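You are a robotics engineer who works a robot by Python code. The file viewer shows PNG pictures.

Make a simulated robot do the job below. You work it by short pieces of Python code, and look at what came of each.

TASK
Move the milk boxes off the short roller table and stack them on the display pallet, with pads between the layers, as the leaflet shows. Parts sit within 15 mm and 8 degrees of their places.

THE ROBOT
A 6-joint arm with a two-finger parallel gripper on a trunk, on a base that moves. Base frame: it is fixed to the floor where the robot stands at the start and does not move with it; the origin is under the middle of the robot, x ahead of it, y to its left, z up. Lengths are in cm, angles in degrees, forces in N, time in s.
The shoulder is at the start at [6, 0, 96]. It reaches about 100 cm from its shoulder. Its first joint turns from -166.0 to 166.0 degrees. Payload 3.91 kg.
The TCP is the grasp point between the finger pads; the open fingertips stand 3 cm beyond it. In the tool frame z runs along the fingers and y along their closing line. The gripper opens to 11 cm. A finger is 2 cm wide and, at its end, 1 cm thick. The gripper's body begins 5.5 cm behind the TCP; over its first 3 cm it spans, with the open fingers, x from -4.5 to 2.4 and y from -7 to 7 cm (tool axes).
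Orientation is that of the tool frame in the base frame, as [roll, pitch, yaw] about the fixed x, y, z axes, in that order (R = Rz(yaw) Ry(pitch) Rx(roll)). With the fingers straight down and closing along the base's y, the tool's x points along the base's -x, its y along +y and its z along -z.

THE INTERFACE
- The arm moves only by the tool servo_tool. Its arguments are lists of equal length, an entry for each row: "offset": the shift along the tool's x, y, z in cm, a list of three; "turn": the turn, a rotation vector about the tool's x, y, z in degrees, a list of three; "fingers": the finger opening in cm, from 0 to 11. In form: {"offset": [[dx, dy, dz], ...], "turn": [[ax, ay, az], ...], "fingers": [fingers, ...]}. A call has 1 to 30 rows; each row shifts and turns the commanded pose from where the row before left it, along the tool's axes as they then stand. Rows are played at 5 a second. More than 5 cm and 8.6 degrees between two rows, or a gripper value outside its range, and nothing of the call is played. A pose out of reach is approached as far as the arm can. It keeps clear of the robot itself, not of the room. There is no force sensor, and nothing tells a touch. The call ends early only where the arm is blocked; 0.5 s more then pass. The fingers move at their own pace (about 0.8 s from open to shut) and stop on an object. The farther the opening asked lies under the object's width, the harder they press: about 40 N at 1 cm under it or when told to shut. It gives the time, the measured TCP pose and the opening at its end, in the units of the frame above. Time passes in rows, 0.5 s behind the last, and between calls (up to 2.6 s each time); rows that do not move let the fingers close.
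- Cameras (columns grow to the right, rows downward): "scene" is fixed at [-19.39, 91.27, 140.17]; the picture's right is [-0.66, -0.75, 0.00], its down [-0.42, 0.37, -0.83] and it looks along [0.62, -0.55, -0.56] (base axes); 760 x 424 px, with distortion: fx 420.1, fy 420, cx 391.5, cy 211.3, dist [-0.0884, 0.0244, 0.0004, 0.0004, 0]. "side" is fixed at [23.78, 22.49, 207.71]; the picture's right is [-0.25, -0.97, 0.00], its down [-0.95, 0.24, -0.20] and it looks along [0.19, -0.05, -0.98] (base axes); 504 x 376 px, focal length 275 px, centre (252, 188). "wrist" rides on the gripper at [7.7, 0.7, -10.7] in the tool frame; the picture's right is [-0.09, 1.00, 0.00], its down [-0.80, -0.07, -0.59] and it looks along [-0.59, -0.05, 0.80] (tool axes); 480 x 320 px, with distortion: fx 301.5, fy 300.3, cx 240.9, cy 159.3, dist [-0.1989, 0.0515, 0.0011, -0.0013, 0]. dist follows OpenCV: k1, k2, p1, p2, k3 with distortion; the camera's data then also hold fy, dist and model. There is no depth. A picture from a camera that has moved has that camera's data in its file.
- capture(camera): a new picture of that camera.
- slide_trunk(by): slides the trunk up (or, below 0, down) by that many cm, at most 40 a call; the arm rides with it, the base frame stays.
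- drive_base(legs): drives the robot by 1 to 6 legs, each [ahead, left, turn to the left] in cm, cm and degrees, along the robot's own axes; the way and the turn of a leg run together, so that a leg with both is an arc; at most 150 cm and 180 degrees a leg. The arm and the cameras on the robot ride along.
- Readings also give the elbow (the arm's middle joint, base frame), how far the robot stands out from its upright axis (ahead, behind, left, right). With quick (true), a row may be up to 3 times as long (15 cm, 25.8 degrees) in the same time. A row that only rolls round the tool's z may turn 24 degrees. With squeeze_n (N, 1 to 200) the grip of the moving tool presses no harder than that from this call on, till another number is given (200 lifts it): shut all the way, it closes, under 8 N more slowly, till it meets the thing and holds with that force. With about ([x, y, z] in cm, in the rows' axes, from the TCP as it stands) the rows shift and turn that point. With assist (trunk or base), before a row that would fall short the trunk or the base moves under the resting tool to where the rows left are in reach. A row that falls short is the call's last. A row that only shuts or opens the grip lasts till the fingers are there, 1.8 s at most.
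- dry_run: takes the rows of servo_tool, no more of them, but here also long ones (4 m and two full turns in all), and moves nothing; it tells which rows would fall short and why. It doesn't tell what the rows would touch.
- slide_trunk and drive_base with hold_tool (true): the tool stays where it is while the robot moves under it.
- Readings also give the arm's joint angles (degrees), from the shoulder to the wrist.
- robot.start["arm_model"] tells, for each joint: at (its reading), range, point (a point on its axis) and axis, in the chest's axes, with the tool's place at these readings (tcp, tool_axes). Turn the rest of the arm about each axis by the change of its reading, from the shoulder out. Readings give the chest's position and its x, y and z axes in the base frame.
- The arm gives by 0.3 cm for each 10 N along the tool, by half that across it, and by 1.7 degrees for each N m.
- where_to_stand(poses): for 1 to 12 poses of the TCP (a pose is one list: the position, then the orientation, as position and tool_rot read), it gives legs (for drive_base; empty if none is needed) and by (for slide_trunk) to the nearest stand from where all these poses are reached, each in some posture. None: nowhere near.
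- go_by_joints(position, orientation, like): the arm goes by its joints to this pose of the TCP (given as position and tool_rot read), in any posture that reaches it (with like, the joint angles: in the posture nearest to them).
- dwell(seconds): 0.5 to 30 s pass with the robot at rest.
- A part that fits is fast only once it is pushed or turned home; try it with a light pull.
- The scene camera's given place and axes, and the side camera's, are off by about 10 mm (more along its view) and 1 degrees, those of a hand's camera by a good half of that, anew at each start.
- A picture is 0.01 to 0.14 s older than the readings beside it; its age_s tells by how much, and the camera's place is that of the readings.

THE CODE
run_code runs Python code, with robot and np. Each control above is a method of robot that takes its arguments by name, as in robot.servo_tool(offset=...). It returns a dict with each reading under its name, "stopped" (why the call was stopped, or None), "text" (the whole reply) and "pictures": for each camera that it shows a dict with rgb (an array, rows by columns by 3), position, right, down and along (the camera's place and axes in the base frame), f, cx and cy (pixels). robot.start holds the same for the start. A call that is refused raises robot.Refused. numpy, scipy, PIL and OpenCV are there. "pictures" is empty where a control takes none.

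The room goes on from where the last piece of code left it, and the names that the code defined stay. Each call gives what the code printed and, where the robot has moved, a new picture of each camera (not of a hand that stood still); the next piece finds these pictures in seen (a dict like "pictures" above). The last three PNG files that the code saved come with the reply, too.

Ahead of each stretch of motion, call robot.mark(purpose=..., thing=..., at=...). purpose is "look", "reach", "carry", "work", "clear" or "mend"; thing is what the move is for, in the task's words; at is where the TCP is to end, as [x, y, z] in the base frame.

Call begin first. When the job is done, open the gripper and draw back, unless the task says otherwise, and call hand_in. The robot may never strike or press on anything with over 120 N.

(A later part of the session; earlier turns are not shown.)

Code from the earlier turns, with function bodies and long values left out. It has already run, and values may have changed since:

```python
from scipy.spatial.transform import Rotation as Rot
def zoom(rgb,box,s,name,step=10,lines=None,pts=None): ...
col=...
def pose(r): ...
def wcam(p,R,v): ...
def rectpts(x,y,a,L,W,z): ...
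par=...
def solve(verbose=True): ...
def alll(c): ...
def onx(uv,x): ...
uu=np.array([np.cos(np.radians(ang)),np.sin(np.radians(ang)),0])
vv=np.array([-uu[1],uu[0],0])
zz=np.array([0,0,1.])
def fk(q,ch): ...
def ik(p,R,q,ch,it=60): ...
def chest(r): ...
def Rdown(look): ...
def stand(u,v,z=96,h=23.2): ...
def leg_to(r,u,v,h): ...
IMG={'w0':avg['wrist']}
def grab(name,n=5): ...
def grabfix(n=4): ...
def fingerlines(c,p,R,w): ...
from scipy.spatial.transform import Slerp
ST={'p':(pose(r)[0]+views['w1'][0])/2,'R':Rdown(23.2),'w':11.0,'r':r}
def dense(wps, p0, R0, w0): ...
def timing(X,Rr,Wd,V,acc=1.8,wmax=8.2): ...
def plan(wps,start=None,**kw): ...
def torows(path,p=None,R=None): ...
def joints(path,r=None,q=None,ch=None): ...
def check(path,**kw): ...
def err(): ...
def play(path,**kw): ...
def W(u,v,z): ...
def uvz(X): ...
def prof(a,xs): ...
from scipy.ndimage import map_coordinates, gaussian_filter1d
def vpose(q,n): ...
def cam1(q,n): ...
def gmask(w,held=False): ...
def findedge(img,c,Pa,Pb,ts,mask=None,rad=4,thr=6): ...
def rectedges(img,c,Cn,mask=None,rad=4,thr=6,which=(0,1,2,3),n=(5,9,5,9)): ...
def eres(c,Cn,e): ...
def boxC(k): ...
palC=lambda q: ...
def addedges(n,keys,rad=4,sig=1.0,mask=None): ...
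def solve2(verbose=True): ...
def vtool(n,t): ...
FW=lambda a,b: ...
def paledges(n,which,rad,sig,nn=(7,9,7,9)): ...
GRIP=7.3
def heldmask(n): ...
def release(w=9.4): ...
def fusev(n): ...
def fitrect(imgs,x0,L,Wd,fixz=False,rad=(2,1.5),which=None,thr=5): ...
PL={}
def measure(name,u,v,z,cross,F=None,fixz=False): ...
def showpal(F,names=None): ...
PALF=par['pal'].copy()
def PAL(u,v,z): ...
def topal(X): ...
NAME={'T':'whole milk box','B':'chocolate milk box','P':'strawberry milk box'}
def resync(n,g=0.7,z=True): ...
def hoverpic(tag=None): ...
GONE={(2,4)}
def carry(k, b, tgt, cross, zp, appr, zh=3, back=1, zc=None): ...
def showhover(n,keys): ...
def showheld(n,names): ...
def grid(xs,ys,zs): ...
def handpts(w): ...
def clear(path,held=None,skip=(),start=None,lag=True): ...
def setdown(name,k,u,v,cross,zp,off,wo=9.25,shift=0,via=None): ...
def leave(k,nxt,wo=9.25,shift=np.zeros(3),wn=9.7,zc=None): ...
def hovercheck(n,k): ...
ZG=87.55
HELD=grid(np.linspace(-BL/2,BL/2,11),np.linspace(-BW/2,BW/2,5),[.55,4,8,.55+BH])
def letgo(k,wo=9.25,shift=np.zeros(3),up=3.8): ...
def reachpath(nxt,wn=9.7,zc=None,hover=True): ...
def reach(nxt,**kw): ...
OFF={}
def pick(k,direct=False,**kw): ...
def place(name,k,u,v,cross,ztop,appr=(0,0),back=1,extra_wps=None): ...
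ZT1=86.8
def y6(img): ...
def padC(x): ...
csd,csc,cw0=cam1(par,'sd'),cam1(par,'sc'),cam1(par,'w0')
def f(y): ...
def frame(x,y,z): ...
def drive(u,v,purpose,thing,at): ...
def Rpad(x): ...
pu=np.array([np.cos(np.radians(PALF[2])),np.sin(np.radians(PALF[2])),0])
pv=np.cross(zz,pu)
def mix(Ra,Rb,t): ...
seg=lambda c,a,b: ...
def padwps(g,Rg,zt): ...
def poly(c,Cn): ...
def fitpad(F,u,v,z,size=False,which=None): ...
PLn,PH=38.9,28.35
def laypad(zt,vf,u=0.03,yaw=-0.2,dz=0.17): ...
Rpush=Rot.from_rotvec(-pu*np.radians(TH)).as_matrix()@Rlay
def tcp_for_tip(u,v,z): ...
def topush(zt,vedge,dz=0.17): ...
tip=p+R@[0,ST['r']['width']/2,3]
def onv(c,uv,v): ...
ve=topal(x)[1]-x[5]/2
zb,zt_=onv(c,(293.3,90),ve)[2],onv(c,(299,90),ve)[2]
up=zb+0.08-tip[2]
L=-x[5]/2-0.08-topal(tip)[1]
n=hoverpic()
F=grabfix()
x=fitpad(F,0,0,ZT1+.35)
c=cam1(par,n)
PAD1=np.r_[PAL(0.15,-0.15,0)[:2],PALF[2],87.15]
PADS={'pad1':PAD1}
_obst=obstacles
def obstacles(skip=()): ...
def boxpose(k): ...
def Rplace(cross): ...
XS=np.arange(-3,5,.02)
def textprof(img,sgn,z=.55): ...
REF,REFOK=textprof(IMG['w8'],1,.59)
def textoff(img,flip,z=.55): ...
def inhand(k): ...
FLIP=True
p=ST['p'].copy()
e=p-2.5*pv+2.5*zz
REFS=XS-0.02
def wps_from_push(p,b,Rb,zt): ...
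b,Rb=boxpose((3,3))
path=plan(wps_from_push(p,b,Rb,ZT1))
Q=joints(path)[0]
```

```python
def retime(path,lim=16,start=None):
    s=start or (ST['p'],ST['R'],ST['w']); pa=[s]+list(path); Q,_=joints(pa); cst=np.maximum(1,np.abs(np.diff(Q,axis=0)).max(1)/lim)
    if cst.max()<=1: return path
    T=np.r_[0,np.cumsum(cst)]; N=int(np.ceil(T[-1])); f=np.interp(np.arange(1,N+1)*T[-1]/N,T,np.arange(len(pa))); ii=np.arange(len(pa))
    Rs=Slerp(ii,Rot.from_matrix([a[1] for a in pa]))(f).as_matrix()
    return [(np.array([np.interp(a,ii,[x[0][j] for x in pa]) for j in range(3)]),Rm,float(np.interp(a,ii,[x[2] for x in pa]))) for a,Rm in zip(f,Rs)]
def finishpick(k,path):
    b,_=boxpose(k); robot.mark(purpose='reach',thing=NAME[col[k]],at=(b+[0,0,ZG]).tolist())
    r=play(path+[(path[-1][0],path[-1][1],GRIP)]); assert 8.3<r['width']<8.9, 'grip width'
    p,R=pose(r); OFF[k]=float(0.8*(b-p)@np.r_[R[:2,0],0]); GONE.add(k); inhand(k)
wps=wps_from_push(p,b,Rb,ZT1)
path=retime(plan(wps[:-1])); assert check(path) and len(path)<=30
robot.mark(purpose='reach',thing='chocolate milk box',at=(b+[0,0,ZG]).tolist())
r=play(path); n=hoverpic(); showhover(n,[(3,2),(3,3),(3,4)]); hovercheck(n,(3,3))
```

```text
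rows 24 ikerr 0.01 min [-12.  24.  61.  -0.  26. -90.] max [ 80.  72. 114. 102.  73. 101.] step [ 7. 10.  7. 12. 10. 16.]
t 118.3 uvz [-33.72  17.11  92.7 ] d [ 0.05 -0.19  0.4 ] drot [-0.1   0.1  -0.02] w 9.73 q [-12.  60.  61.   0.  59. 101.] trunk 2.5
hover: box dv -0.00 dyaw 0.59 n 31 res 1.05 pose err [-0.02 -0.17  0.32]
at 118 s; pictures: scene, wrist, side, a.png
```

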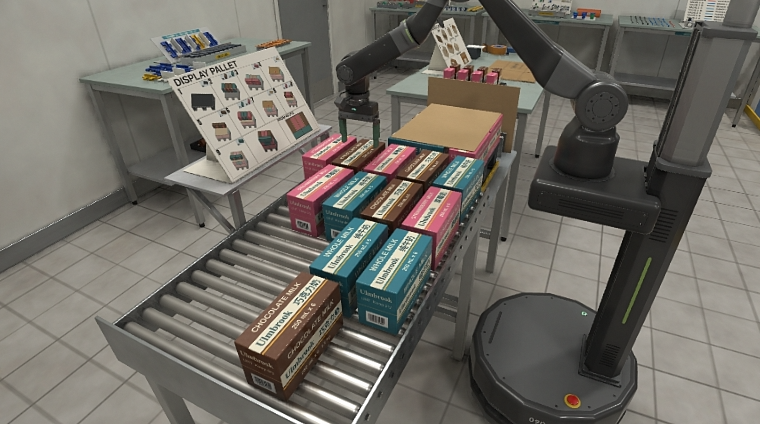

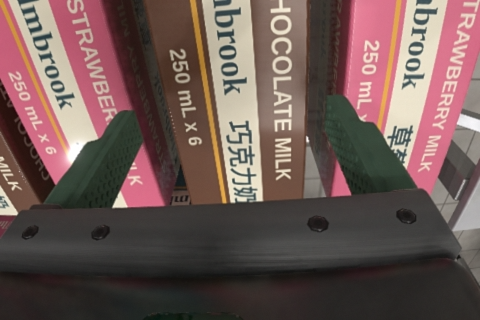

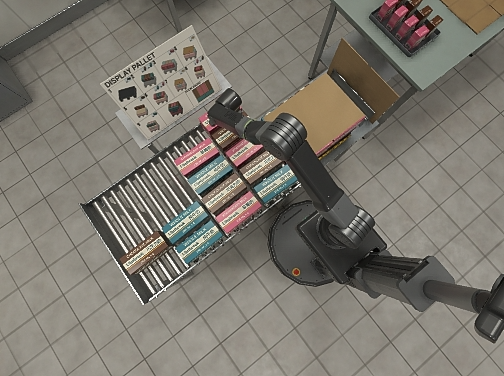

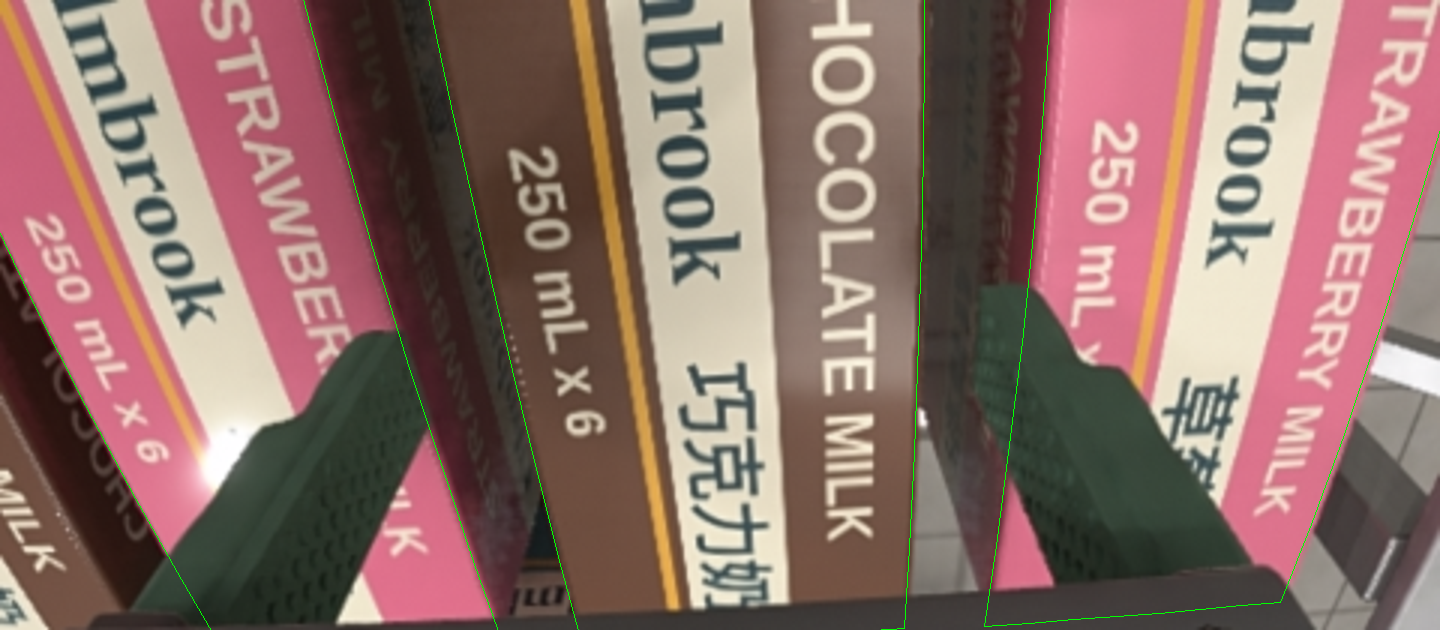

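```python
ST['p']=ST['p']+(-0.12*vv+0.17*zz)
b,Rb=boxpose((3,3)); finishpick((3,3),plan([dict(p=b+[0,0,ZG],R=Rb,v=2.5)]))
def place(name,k,u,v,cross,ztop,appr=(0,0),zl=102.5,zc=None,lead=(0,0),dry=False,mid=None):
    b=ST['p'].copy(); b[2]=0; R=Rplace(cross); zp=ztop+0.35; tgt=PAL(u,v,0)-R[:,0]*OFF[k]; h=tgt+appr[0]*uu+appr[1]*vv
    d=b-h; d/=np.linalg.norm(d); zc=zc or zp+15.2
    main=[dict(p=b+[0,0,98.5],v=4),dict(p=b+[0,0,zl]+lead[0]*uu+lead[1]*vv,b=4.5)]+(mid or [])+[dict(p=h+[0,0,zc]+.7*d,R=R,b=4.2)]+([dict(p=h+[0,0,zp+10],v=3.5)] if zc>zp+14 else [])+[dict(p=h+[0,0,zp+min(4,zc-zp-2)],v=3.5)]
    fin=[dict(p=tgt+[0,0,zp+1.0],v=2.2),dict(p=tgt+[0,0,zp],v=1.2)]
    path=retime(plan(main+fin)); ok=check(path); m=clear(path[:-2],HELD); m2=clear(path[-3:],HELD,skip=tuple(PADS),start=path[-4])
    if dry: return path
    assert ok and min(m,m2)>0.15
    robot.mark(purpose='carry',thing=NAME[col[k]],at=(tgt+[0,0,zp]).tolist())
    if len(path)>30: 
        pm=retime(plan(main)); assert len(pm)<=30; play(pm); path=plan(fin)
    r=play(path); x=ST['p']+R[:,0]*OFF[k]
    PL[name]=np.r_[x[:2],PALF[2]+(0 if cross else 90),ztop]
ZT2=98.15
place('2f',(3,3),10.15,10.1,1,ZT2,zl=104,zc=105.5)
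n=hoverpic(); showheld(n,[])
```

```text
t 120.2 uvz [-33.88  17.36  87.63] d [-0.1   0.06  0.08] drot [-0.01  0.2   0.38] w 8.6 q [-12.  64.  61.   0.  54. 100.] trunk 2.5
in hand: off -0.28 score 0.93 (reading -0.08)
rows 18 ikerr 0.01 min [-12.  48.  50.   0.  55.  62.] max [ 28.  63.  63.   0.  76. 101.] step [4. 3. 4. 0. 4. 4.]
clear [(('hand', (3, 4)), (0.73, 0.0)), (('hand', (3, 2)), (0.75, 0.0)), (('held', (2, 3)), (1.44, 0.0)), (('held', (3, 4)), (1.92, 3.4)), (('held', (3, 2)), (1.93, 3.8))]
clear [(('held', '1d'), (0.28, 3.0)), (('held', '1c'), (0.29, 3.0)), (('held', '1b'), (0.9, 3.0))]
t 124.1 uvz [ 9.8   9.96 98.94] d [-0.01  0.09  0.44] drot [0.1  0.1  0.42] w 8.6 q [28. 58. 52.  0. 70. 62.] trunk 2.5
at 124 s; pictures: scene, wrist, side, a.png
```

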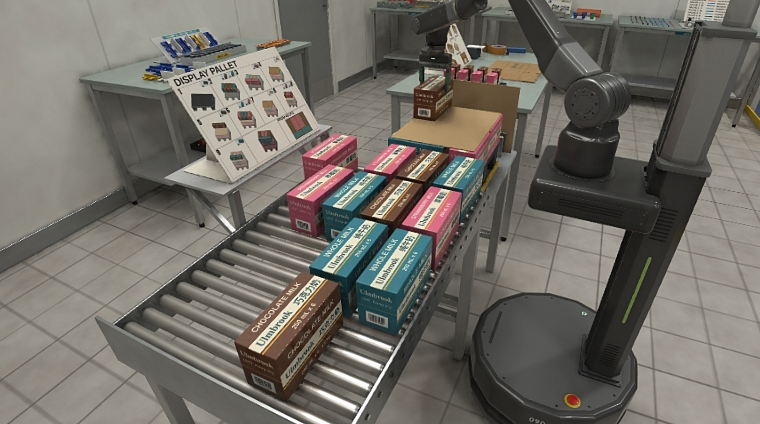

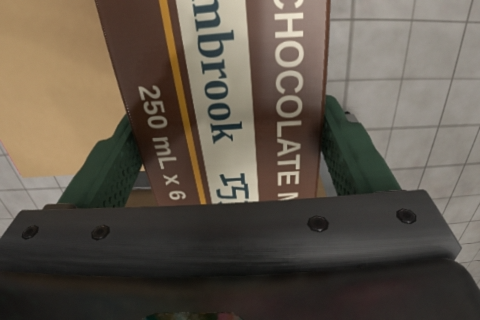

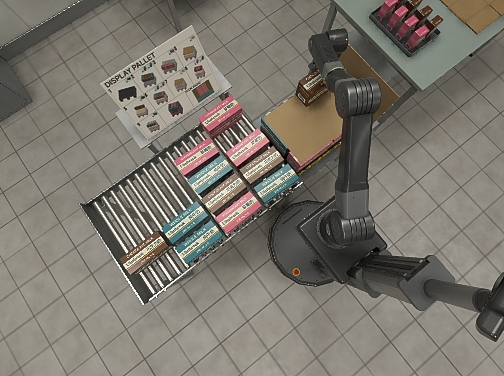

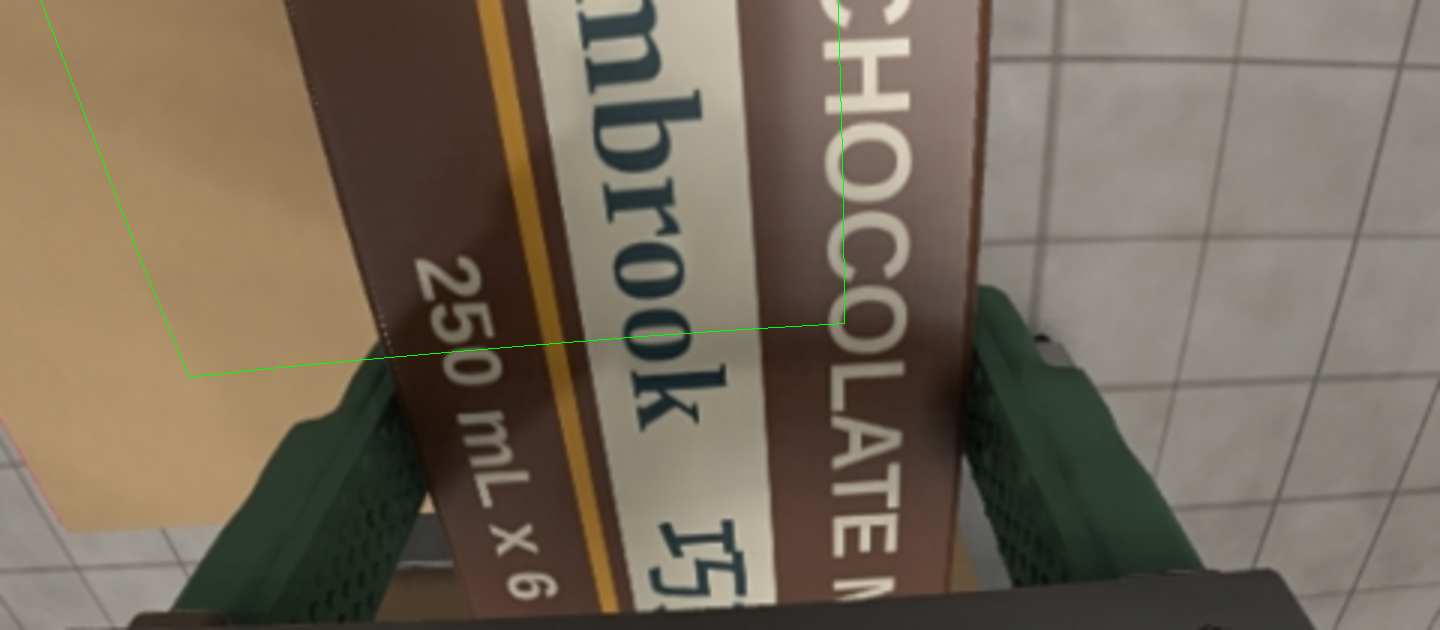

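```python
ZT2=98.25; PL['2f'][3]=ZT2
ST['R']=Rot.from_euler('z',0.2,degrees=True).as_matrix()@ST['R']
def fetch(k,**kw):
    path=retime(reachpath(k,hover=False,**kw)); assert check(path) and clear(path)>0.2
    if len(path)>29:
        robot.mark(purpose='reach',thing=NAME[col[k]],at=(boxpose(k)[0]+[0,0,ZG]).tolist())
        play(retime(reachpath(k,**kw))); b,Rb=boxpose(k); path=plan([dict(p=b+[0,0,ZG],R=Rb,v=2.5)])
    finishpick(k,path)
letgo((3,3),9.7)
fetch((3,1),wn=9.7,zc=104.5)
F=measure('2f',10.15,10.1,ZT2,1); showpal(F,['2f'])
```

```text
clear [(('hand', '2f'), (0.52, 0.0))]
t 126.3 uvz [  9.59   9.79 102.44] d [-0.23 -0.08 -0.06] drot [-0.    0.2   0.22] w 9.7 q [28. 56. 50.  0. 74. 62.] trunk 2.5
rows 17 ikerr 0.01 min [-18.  30.  52.   0.  28.  62.] max [ 27.  55. 103.   0.  73. 109.] step [6. 4. 7. 0. 5. 6.]
clear [(('hand', (3, 0)), (0.4, 17.0)), (('hand', (3, 2)), (0.48, 17.0)), (('hand', (3, 1)), (0.52, 15.2)), (('hand', '2f'), (1.42, 0.0))]
t 131.0 uvz [-33.97  -4.06  87.73] d [-0.3   0.07  0.18] drot [ 0.1 -0.  -0. ] w 8.6 q [-19.  48. 103.   0.  28. 109.] trunk 2.5
in hand: off -0.56 score 0.92 (reading -0.24)
2f uv [10.29 10.21] yaw -0.1 z 97.76 [('sc', 9, np.float64(0.71)), ('sd', 31, np.float64(0.07))]
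at 131 s; pictures: scene, wrist, side, b.png
```

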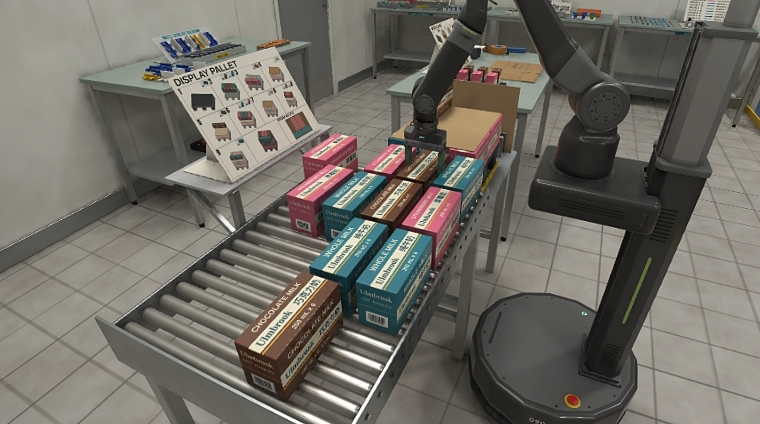

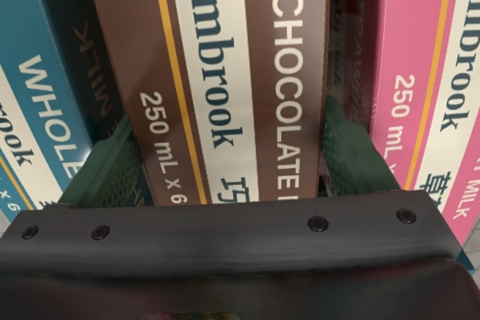

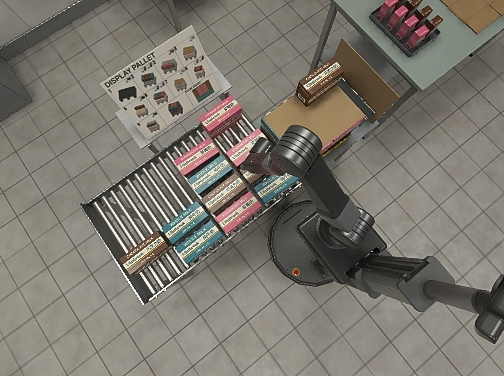

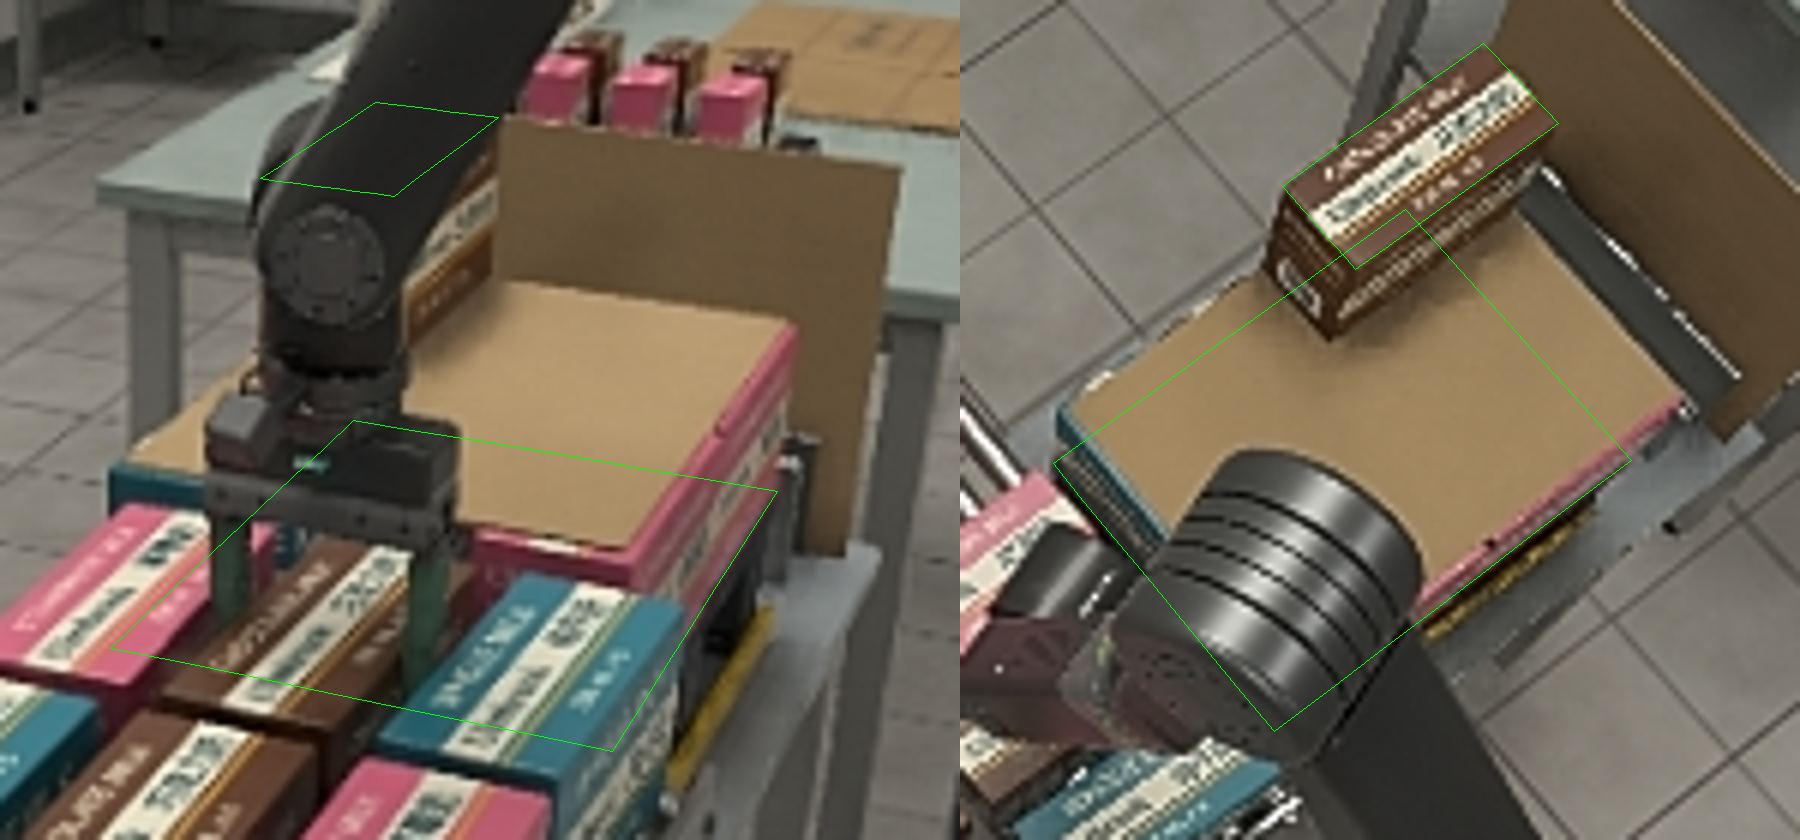

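```python
def measure(name,u,v,z,cross,F=None,fixz=True,cams=('sc','sd')):
    F=F or grabfix(); x0=np.r_[PAL(u,v,0)[:2],PALF[2]+(0 if cross else 90),z]
    x,info=fitrect([(n,F[{'sc':'scene','sd':'side'}[n]],None) for n in cams],x0,*par['dim'][:2],fixz=fixz); PL[name]=x
    print(name,'uv',topal(x).round(2),'yaw',round(x[2]-x0[2],1),'z',round(x[3],2),[(a,b,float(c)) for a,b,c in info]); return F
measure('2f',10.15,10.1,ZT2,1,F,cams=('sd',))
ST['p']=ST['p']-0.15*uu
place('2e',(3,1),-10.2,10.1,1,ZT2,appr=(-1.2,0),zl=104,zc=105)
n=hoverpic(); showheld(n,['2f'])
letgo((3,1),9.7)
fetch((3,4),wn=9.7,zc=104.5)
F=measure('2f',10.15,10.1,ZT2,1); measure('2e',-10.2,10.1,ZT2,1,F); showpal(F,['2f','2e'])
```

```text
2f uv [10.   10.04] yaw -0.1 z 98.25 [('sd', 32, 0.09)]
rows 14 ikerr 0.01 min [-18.  29.  71.   0.  30.  80.] max [ 10.  49. 103.   0.  64. 109.] step [5. 5. 6. 0. 7. 6.]
clear [(('hand', (3, 0)), (0.68, 0.0)), (('hand', (3, 2)), (0.77, 0.0)), (('held', (2, 1)), (1.3, 0.0)), (('held', (3, 2)), (1.56, 3.8)), (('held', '2f'), (1.62, 12.0)), (('held', (3, 0)), (1.84, 3.4)), (('held', (2, 0)), (2.48, 0.0))]
clear [(('held', '1b'), (0.39, 3.0)), (('held', '1a'), (0.39, 3.0)), (('held', '2f'), (0.98, 3.0)), (('held', '1c'), (1.72, 3.0))]
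t 134.2 uvz [-10.66   9.65  98.89] d [ 0.13 -0.09  0.29] drot [-0.    0.2   0.02] w 8.6 q [10. 48. 72.  0. 59. 80.] trunk 2.5
clear [(('hand', '2e'), (0.52, 0.0))]
t 135.8 uvz [-10.86   9.88 102.5 ] d [-0.08  0.14 -0.1 ] drot [-0.    0.2   0.02] w 9.67 q [10. 46. 70.  0. 64. 80.] trunk 2.5
rows 14 ikerr 0.01 min [-10.  46.  30.   0.  65.  81.] max [ 9. 77. 70.  0. 82. 99.] step [3. 4. 8. 0. 4. 3.]
clear [(('hand', 'shelf'), (0.39, 12.8)), (('hand', (3, 4)), (0.52, 12.2)), (('hand', '2e'), (1.49, 0.0))]
t 139.6 uvz [-33.93  27.93  87.84] d [-0.03 -0.01  0.29] drot [ 0.1   0.2  -0.17] w 8.58 q [-10.  78.  30.   0.  72. 100.] trunk 2.5
in hand: off -0.24 score 0.91 (reading -0.03)
2f uv [10.02 10.1 ] yaw 0.1 z 98.25 [('sc', 39, 0.22), ('sd', 35, 0.11)]
2e uv [-10.3   10.16] yaw -0.1 z 98.25 [('sc', 37, 0.3), ('sd', 40, 0.09)]
at 140 s; pictures: scene, wrist, side, a.png, b.png
```

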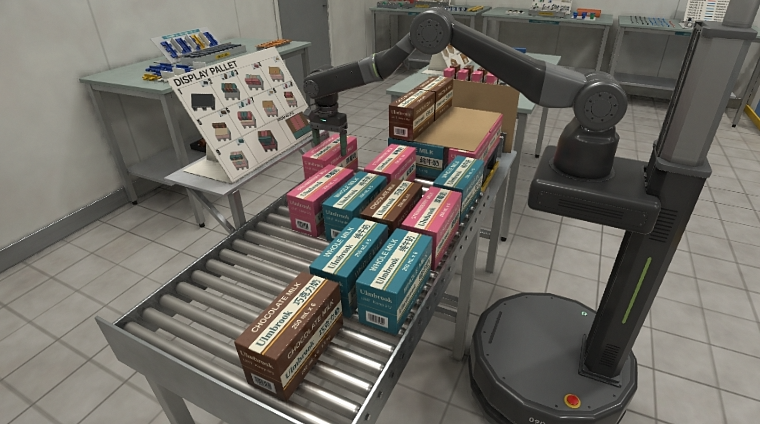

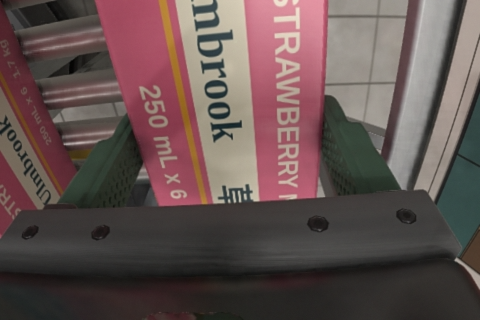

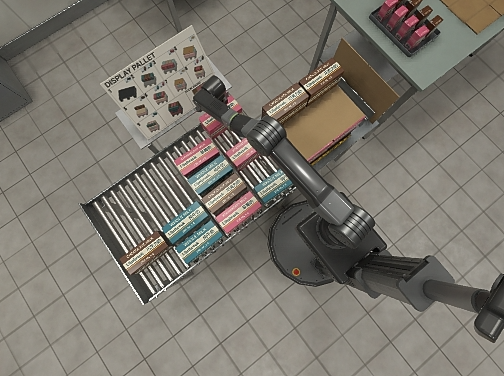

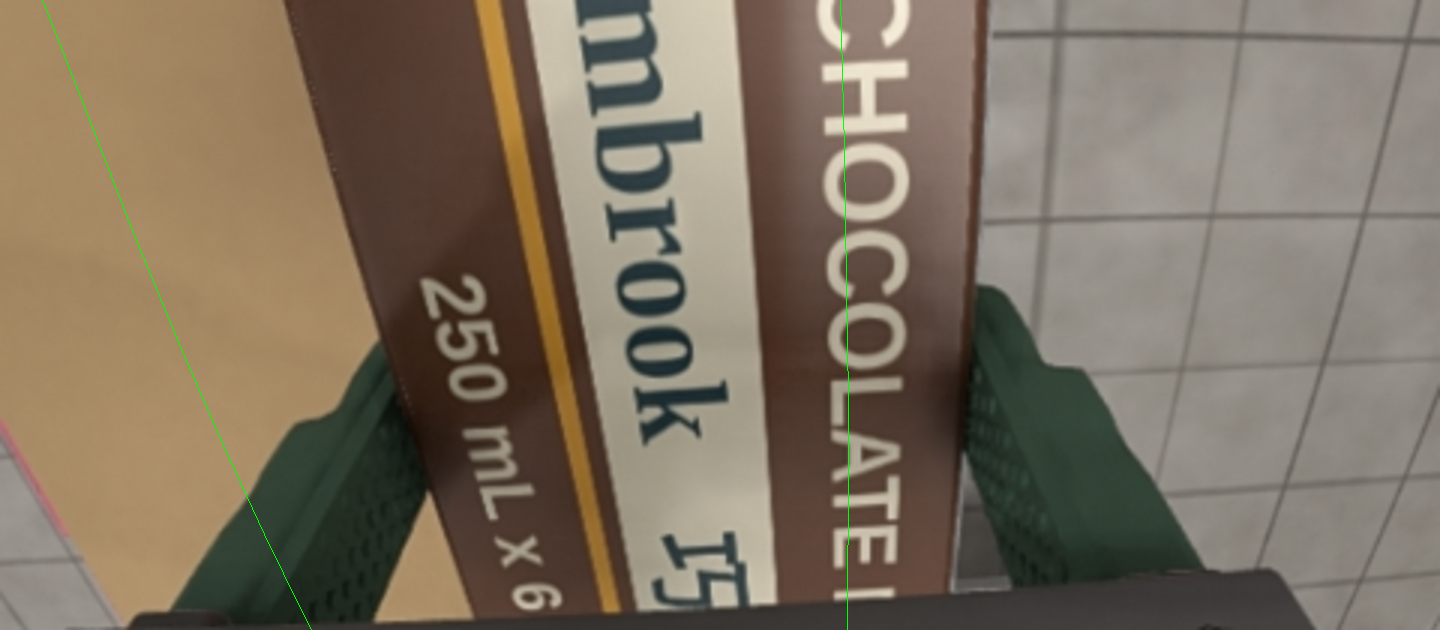

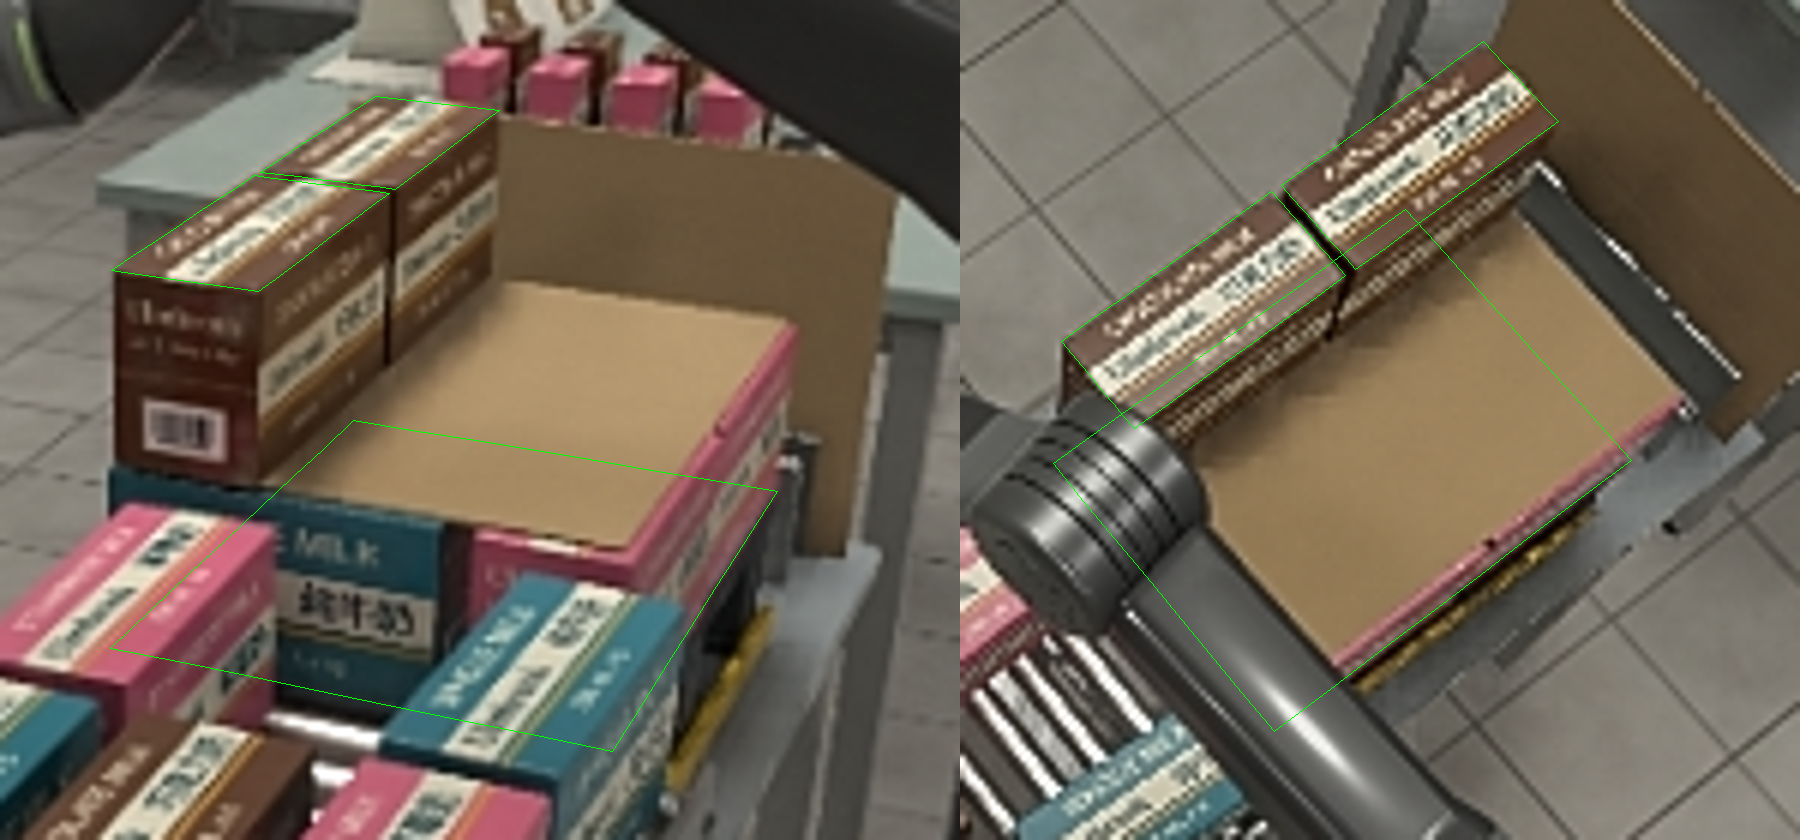

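```python
ZT2=98.2
place('2d',(3,4),15.5,-4.65,0,ZT2,appr=(0,-1.5),zl=113.5,lead=(1,-8),zc=112.5)
n=hoverpic(); showheld(n,['2f','2e'])
letgo((3,4),9.7)
fetch((2,2),wn=9.7,zc=104.5)
F=measure('2d',15.5,-4.65,ZT2,0); showpal(F,['2f','2e','2d'])
```

```text
rows 25 ikerr 0.01 min [-10.  36.  29.   0.  60.  99.] max [ 41.  77.  70.   0.  85. 140.] step [5. 6. 6. 0. 4. 4.]
clear [(('hand', 'shelf'), (0.94, 0.0)), (('held', '2f'), (1.18, 23.0)), (('held', 'shelf'), (2.25, 2.2)), (('held', (2, 3)), (2.29, 4.0)), (('held', 'pad1'), (2.47, 23.0))]
clear [(('held', '1d'), (0.34, 3.0)), (('held', '1f'), (0.34, 3.0)), (('held', '2f'), (0.39, 2.6)), (('held', '1c'), (1.63, 3.0))]
t 144.9 uvz [15.65 -4.54 99.01] d [0.16 0.11 0.46] drot [0.1  0.   0.02] w 8.58 q [ 40.  50.  70.   0.  61. 140.] trunk 2.5
clear [(('hand', '2d'), (0.52, 0.0))]
t 146.5 uvz [ 15.55  -4.7  102.51] d [ 0.06 -0.04 -0.04] drot [0.1  0.   0.02] w 9.66 q [ 39.  47.  68.   0.  65. 140.] trunk 2.5
rows 22 ikerr 0.01 min [-35.  33.  70.  -0.  49. 122.] max [ 39.  61.  91.   0.  65. 144.] step [6. 3. 5. 0. 3. 3.]
clear [(('hand', (2, 1)), (0.46, 22.0)), (('hand', (2, 3)), (0.48, 22.0)), (('hand', (2, 2)), (0.52, 20.4)), (('hand', '2d'), (1.48, 0.0)), (('hand', '2e'), (2.42, 9.8))]
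t 152.1 uvz [-55.05   6.44  87.65] d [ 0.03 -0.03  0.1 ] drot [ 0.2   0.1  -0.15] w 8.6 q [-35.  60.  70.   0.  49. 124.] trunk 2.5
in hand: off -0.30 score 0.93 (reading 0.02)
2d uv [15.6 -4.6] yaw 0.4 z 98.34 [('sc', 40, 0.1), ('sd', 40, 0.08)]
at 152 s; pictures: scene, wrist, side, a.png, b.png
```

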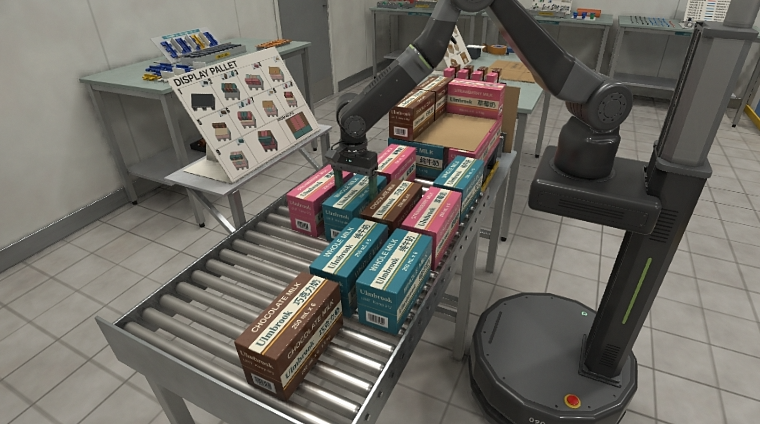

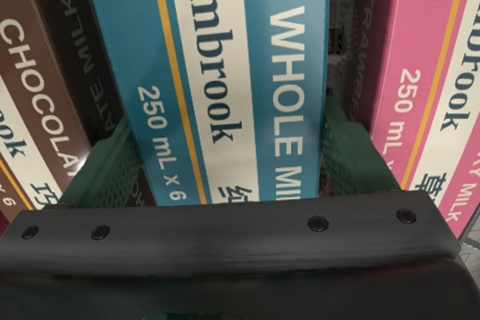

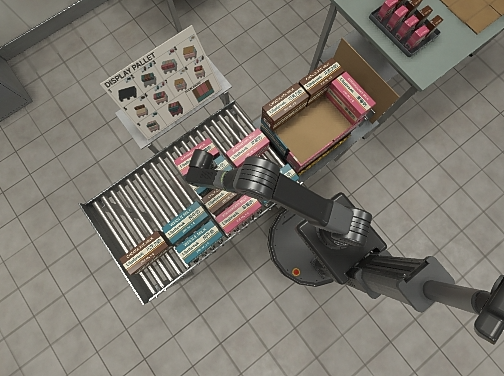

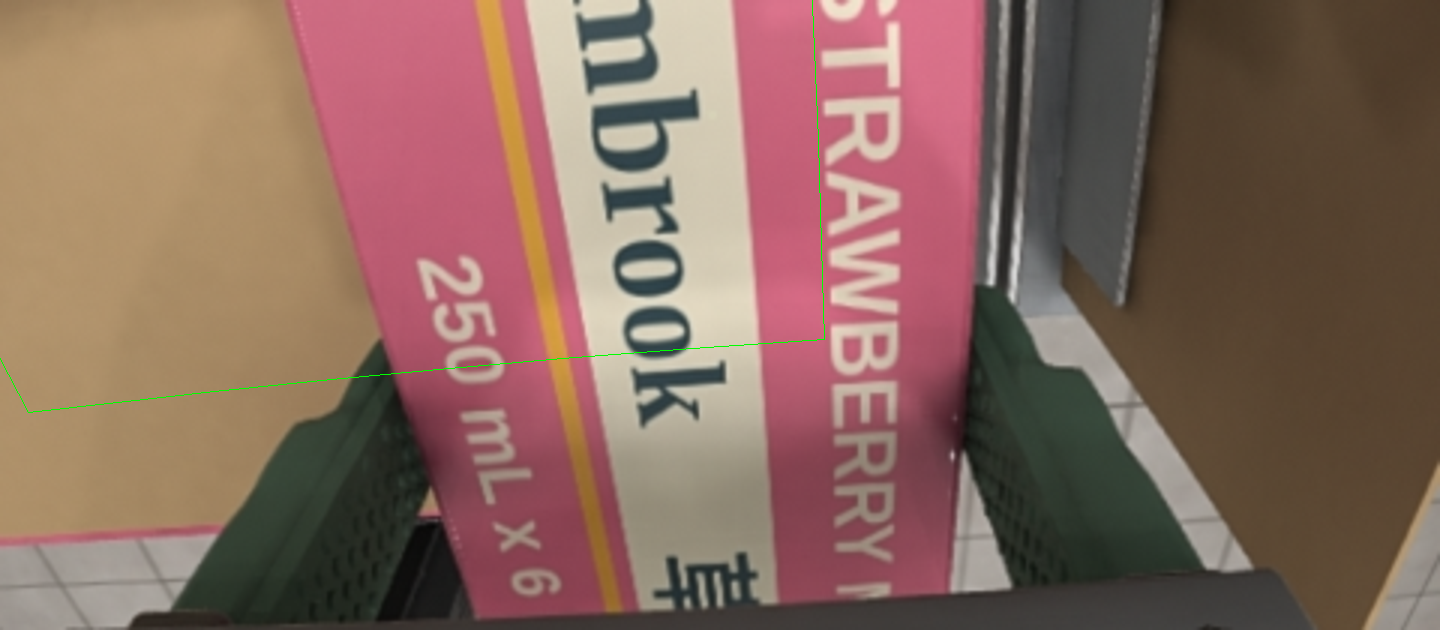

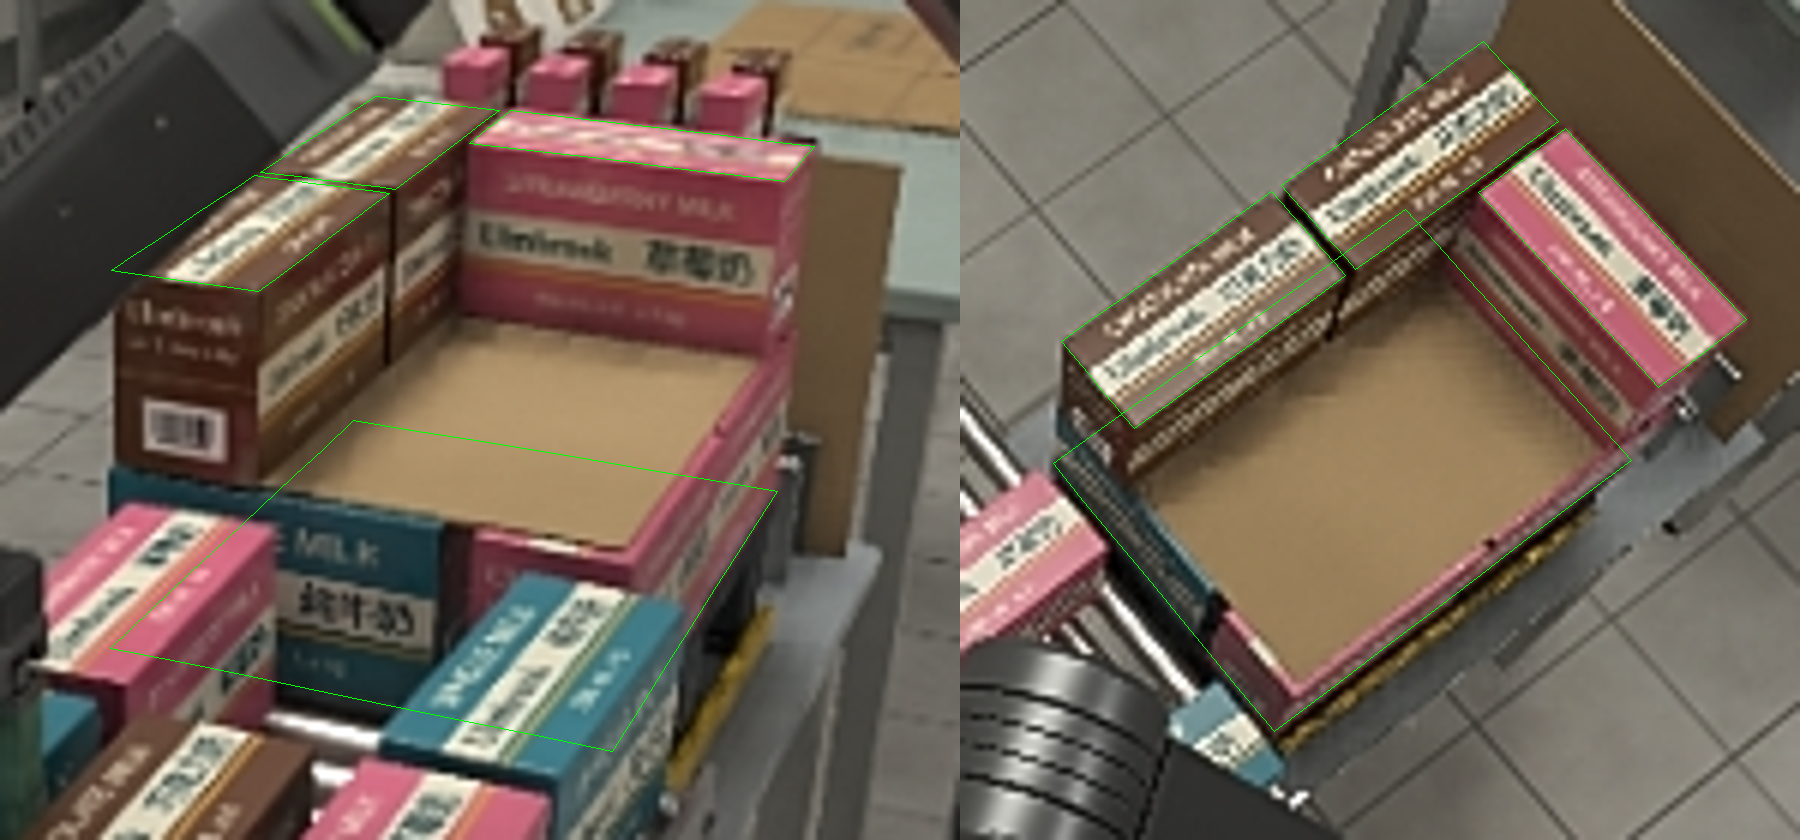

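```python
def midlow(f=.85,u=-27,v=-8.5,z=104.5): return [dict(p=PAL(u,v,z),R=mix(ST['R'],Rplace(0),f),b=9)]
place('2c',(2,2),5.15,-4.7,0,ZT2,appr=(-1.0,-1.6),zl=103.5,zc=104.5,mid=midlow())
n=hoverpic(); showheld(n,['2d'])
letgo((2,2),9.25)
fetch((3,0),wn=9.8,zc=104.5)
F=measure('2c',5.15,-4.7,ZT2,0,cams=('sd',)); measure('2d',15.6,-4.6,ZT2,0,F,cams=('sd',)); showpal(F,['2f','2e','2d','2c'])
```

```text
rows 24 ikerr 1.62 min [-34.  23.  69.   0.  50. 123.] max [ 31.  59. 106.   0.  64. 172.] step [7. 4. 5. 0. 5. 7.]
clear [(('hand', (2, 1)), (0.74, 0.0)), (('hand', (2, 3)), (0.75, 0.0)), (('held', '2f'), (1.25, 22.0)), (('hand', '2d'), (1.4, 22.0)), (('held', (3, 2)), (1.49, 3.8)), (('held', '2e'), (1.5, 22.0)), (('held', (2, 3)), (1.65, 0.0)), (('held', (2, 1)), (1.82, 3.8)), (('held', '2d'), (2.31, 22.0)), (('held', (1, 1)), (2.33, 0.0))]
clear [(('held', '1c'), (0.34, 3.0)), (('held', '1f'), (0.34, 3.0)), (('hand', '2d'), (0.36, 3.0)), (('held', '2f'), (0.39, 2.6)), (('held', '2e'), (1.33, 1.8)), (('held', '1e'), (1.36, 3.0)), (('held', '1d'), (1.59, 3.0)), (('held', '1b'), (1.59, 3.0)), (('held', '2d'), (1.74, 3.0))]
Traceback (most recent call last):
  File "code45", line 3, in <module>
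    place('2c',(2,2),5.15,-4.7,0,ZT2,appr=(-1.0,-1.6),zl=103.5,zc=104.5,mid=midlow())
    ~~~~~^^^^^^^^^^^^^^^^^^^^^^^^^^^^^^^^^^^^^^^^^^^^^^^^^^^^^^^^^^^^^^^^^^^^^^^^^^^^
  File "code41", line 11, in place
    assert ok and min(m,m2)>0.15
           ^^^^^^^^^^^^^^^^^^^^^
AssertionError
at 152 s; pictures: none, as the robot has not moved
```

```python
for f,u,v in[(.7,-27,-9),(.6,-27,-9),(.55,-27,-8.5)]:
    print(f,u,v); place('2c',(2,2),5.15,-4.7,0,ZT2,appr=(-1.0,-1.6),zl=103.5,zc=104.5,mid=midlow(f,u,v),dry=True)
```

```text
0.7 -27 -9
rows 23 ikerr 0.01 min [-34.  23.  69.   0.  50. 123.] max [ 31.  59. 106.   0.  64. 161.] step [7. 4. 6. 0. 4. 6.]
clear [(('hand', (2, 1)), (0.73, 0.0)), (('hand', (2, 3)), (0.74, 0.0)), (('held', '2f'), (1.21, 21.0)), (('hand', '2d'), (1.35, 21.0)), (('held', '2e'), (1.48, 21.0)), (('held', (3, 2)), (1.49, 3.8)), (('held', (2, 3)), (1.65, 0.0)), (('held', (2, 1)), (1.81, 3.8)), (('held', '2d'), (2.26, 21.0)), (('held', (1, 1)), (2.33, 0.0)), (('held', 'pad1'), (2.38, 21.0))]
clear [(('held', '1c'), (0.34, 3.0)), (('held', '1f'), (0.34, 3.0)), (('hand', '2d'), (0.36, 3.0)), (('held', '2f'), (0.39, 2.6)), (('held', '2e'), (1.33, 1.8)), (('held', '1e'), (1.36, 3.0)), (('held', '1d'), (1.59, 3.0)), (('held', '1b'), (1.59, 3.0)), (('held', '2d'), (1.74, 3.0))]
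0.6 -27 -9
rows 22 ikerr 0.01 min [-34.  23.  69.   0.  50. 123.] max [ 31.  59. 106.   0.  64. 152.] step [7. 4. 7. 0. 4. 6.]
clear [(('hand', (2, 1)), (0.73, 0.0)), (('hand', (2, 3)), (0.74, 0.0)), (('held', '2f'), (1.2, 20.0)), (('hand', '2d'), (1.35, 20.0)), (('held', (3, 2)), (1.48, 3.8)), (('held', '2e'), (1.48, 20.0)), (('held', (2, 3)), (1.65, 0.0)), (('held', (2, 1)), (1.81, 3.8)), (('held', '2d'), (2.26, 20.0)), (('held', (1, 1)), (2.33, 0.0)), (('held', 'pad1'), (2.37, 20.0))]
clear [(('held', '1c'), (0.34, 3.0)), (('held', '1f'), (0.34, 3.0)), (('hand', '2d'), (0.36, 3.0)), (('held', '2f'), (0.39, 2.6)), (('held', '2e'), (1.33, 1.8)), (('held', '1e'), (1.36, 3.0)), (('held', '1d'), (1.59, 3.0)), (('held', '1b'), (1.59, 3.0)), (('held', '2d'), (1.74, 3.0))]
0.55 -27 -8.5
rows 22 ikerr 0.01 min [-34.  23.  69.   0.  50. 123.] max [ 31.  59. 106.   0.  64. 149.] step [7. 4. 7. 0. 4. 5.]
clear [(('hand', (2, 1)), (0.73, 0.0)), (('hand', (2, 3)), (0.74, 0.0)), (('held', '2f'), (1.2, 20.0)), (('hand', '2d'), (1.34, 20.0)), (('held', (3, 2)), (1.46, 4.0)), (('held', '2e'), (1.48, 20.0)), (('held', (2, 3)), (1.65, 0.0)), (('held', (2, 1)), (1.81, 3.8)), (('held', '2d'), (2.25, 20.0)), (('held', (1, 1)), (2.33, 0.0)), (('held', 'pad1'), (2.35, 20.0))]
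clear [(('held', '1c'), (0.34, 3.0)), (('held', '1f'), (0.34, 3.0)), (('hand', '2d'), (0.36, 3.0)), (('held', '2f'), (0.39, 2.6)), (('held', '2e'), (1.33, 1.8)), (('held', '1e'), (1.36, 3.0)), (('held', '1d'), (1.59, 3.0)), (('held', '1b'), (1.59, 3.0)), (('held', '2d'), (1.74, 3.0))]
at 152 s; pictures: none, as the robot has not moved
```

```python
place('2c',(2,2),5.15,-4.72,0,ZT2,appr=(-1.0,-1.6),zl=103.5,zc=104.5,mid=midlow(.6,-27,-9))
n=hoverpic(); showheld(n,['2d'])
letgo((2,2),9.25)
fetch((3,0),wn=9.8,zc=104.5)
F=measure('2c',5.15,-4.7,ZT2,0,cams=('sd',)); measure('2d',15.6,-4.6,ZT2,0,F,cams=('sd',)); showpal(F,['2f','2e','2d','2c'])
```

```text
rows 22 ikerr 0.01 min [-34.  23.  69.   0.  50. 123.] max [ 31.  59. 106.   0.  64. 152.] step [7. 4. 7. 0. 4. 6.]
clear [(('hand', (2, 1)), (0.73, 0.0)), (('hand', (2, 3)), (0.74, 0.0)), (('held', '2f'), (1.22, 20.0)), (('hand', '2d'), (1.35, 20.0)), (('held', (3, 2)), (1.48, 3.8)), (('held', '2e'), (1.5, 20.0)), (('held', (2, 3)), (1.65, 0.0)), (('held', (2, 1)), (1.81, 3.8)), (('held', '2d'), (2.26, 20.0)), (('held', (1, 1)), (2.33, 0.0)), (('held', 'pad1'), (2.37, 20.0))]
clear [(('held', '1c'), (0.34, 3.0)), (('held', '1f'), (0.34, 3.0)), (('hand', '2d'), (0.36, 3.0)), (('held', '2f'), (0.41, 2.6)), (('held', '2e'), (1.34, 1.8)), (('held', '1e'), (1.36, 3.0)), (('held', '1d'), (1.59, 3.0)), (('held', '1b'), (1.59, 3.0)), (('held', '2d'), (1.74, 3.0))]
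t 156.7 uvz [ 5.2  -4.85 98.85] d [ 0.06 -0.09  0.3 ] drot [ 0.2   0.   -0.18] w 8.6 q [ 31.  43.  84.   0.  53. 149.] trunk 2.5
clear [(('hand', '2c'), (0.3, 1.8)), (('hand', '2d'), (0.37, 0.0))]
t 158.1 uvz [  5.33  -4.75 102.35] d [ 0.19  0.01 -0.2 ] drot [ 0.1   0.   -0.18] w 9.31 q [ 31.  40.  82.   0.  58. 149.] trunk 2.5
rows 20 ikerr 0.00 min [-24.  19.  84.   0.  15. 113.] max [ 30.  44. 121.   0.  58. 152.] step [5. 5. 4. 0. 6. 5.]
clear [(('hand', (3, 0)), (0.57, 18.2)), (('hand', '2c'), (1.44, 0.0)), (('hand', '2d'), (1.46, 0.0))]
t 163.2 uvz [-33.63 -14.73  87.56] d [-0.04 -0.02  0.01] drot [-0.19  0.31 -0.13] w 8.58 q [-24.  44. 120.   1.  16. 115.] trunk 2.5
in hand: off -0.36 score 0.92 (reading -0.03)
2c uv [ 5.17 -4.67] yaw 0.3 z 98.2 [('sd', 40, 0.07)]
2d uv [15.68 -4.59] yaw 0.4 z 98.2 [('sd', 40, 0.09)]
at 163 s; pictures: scene, wrist, side, a.png, b.png
```

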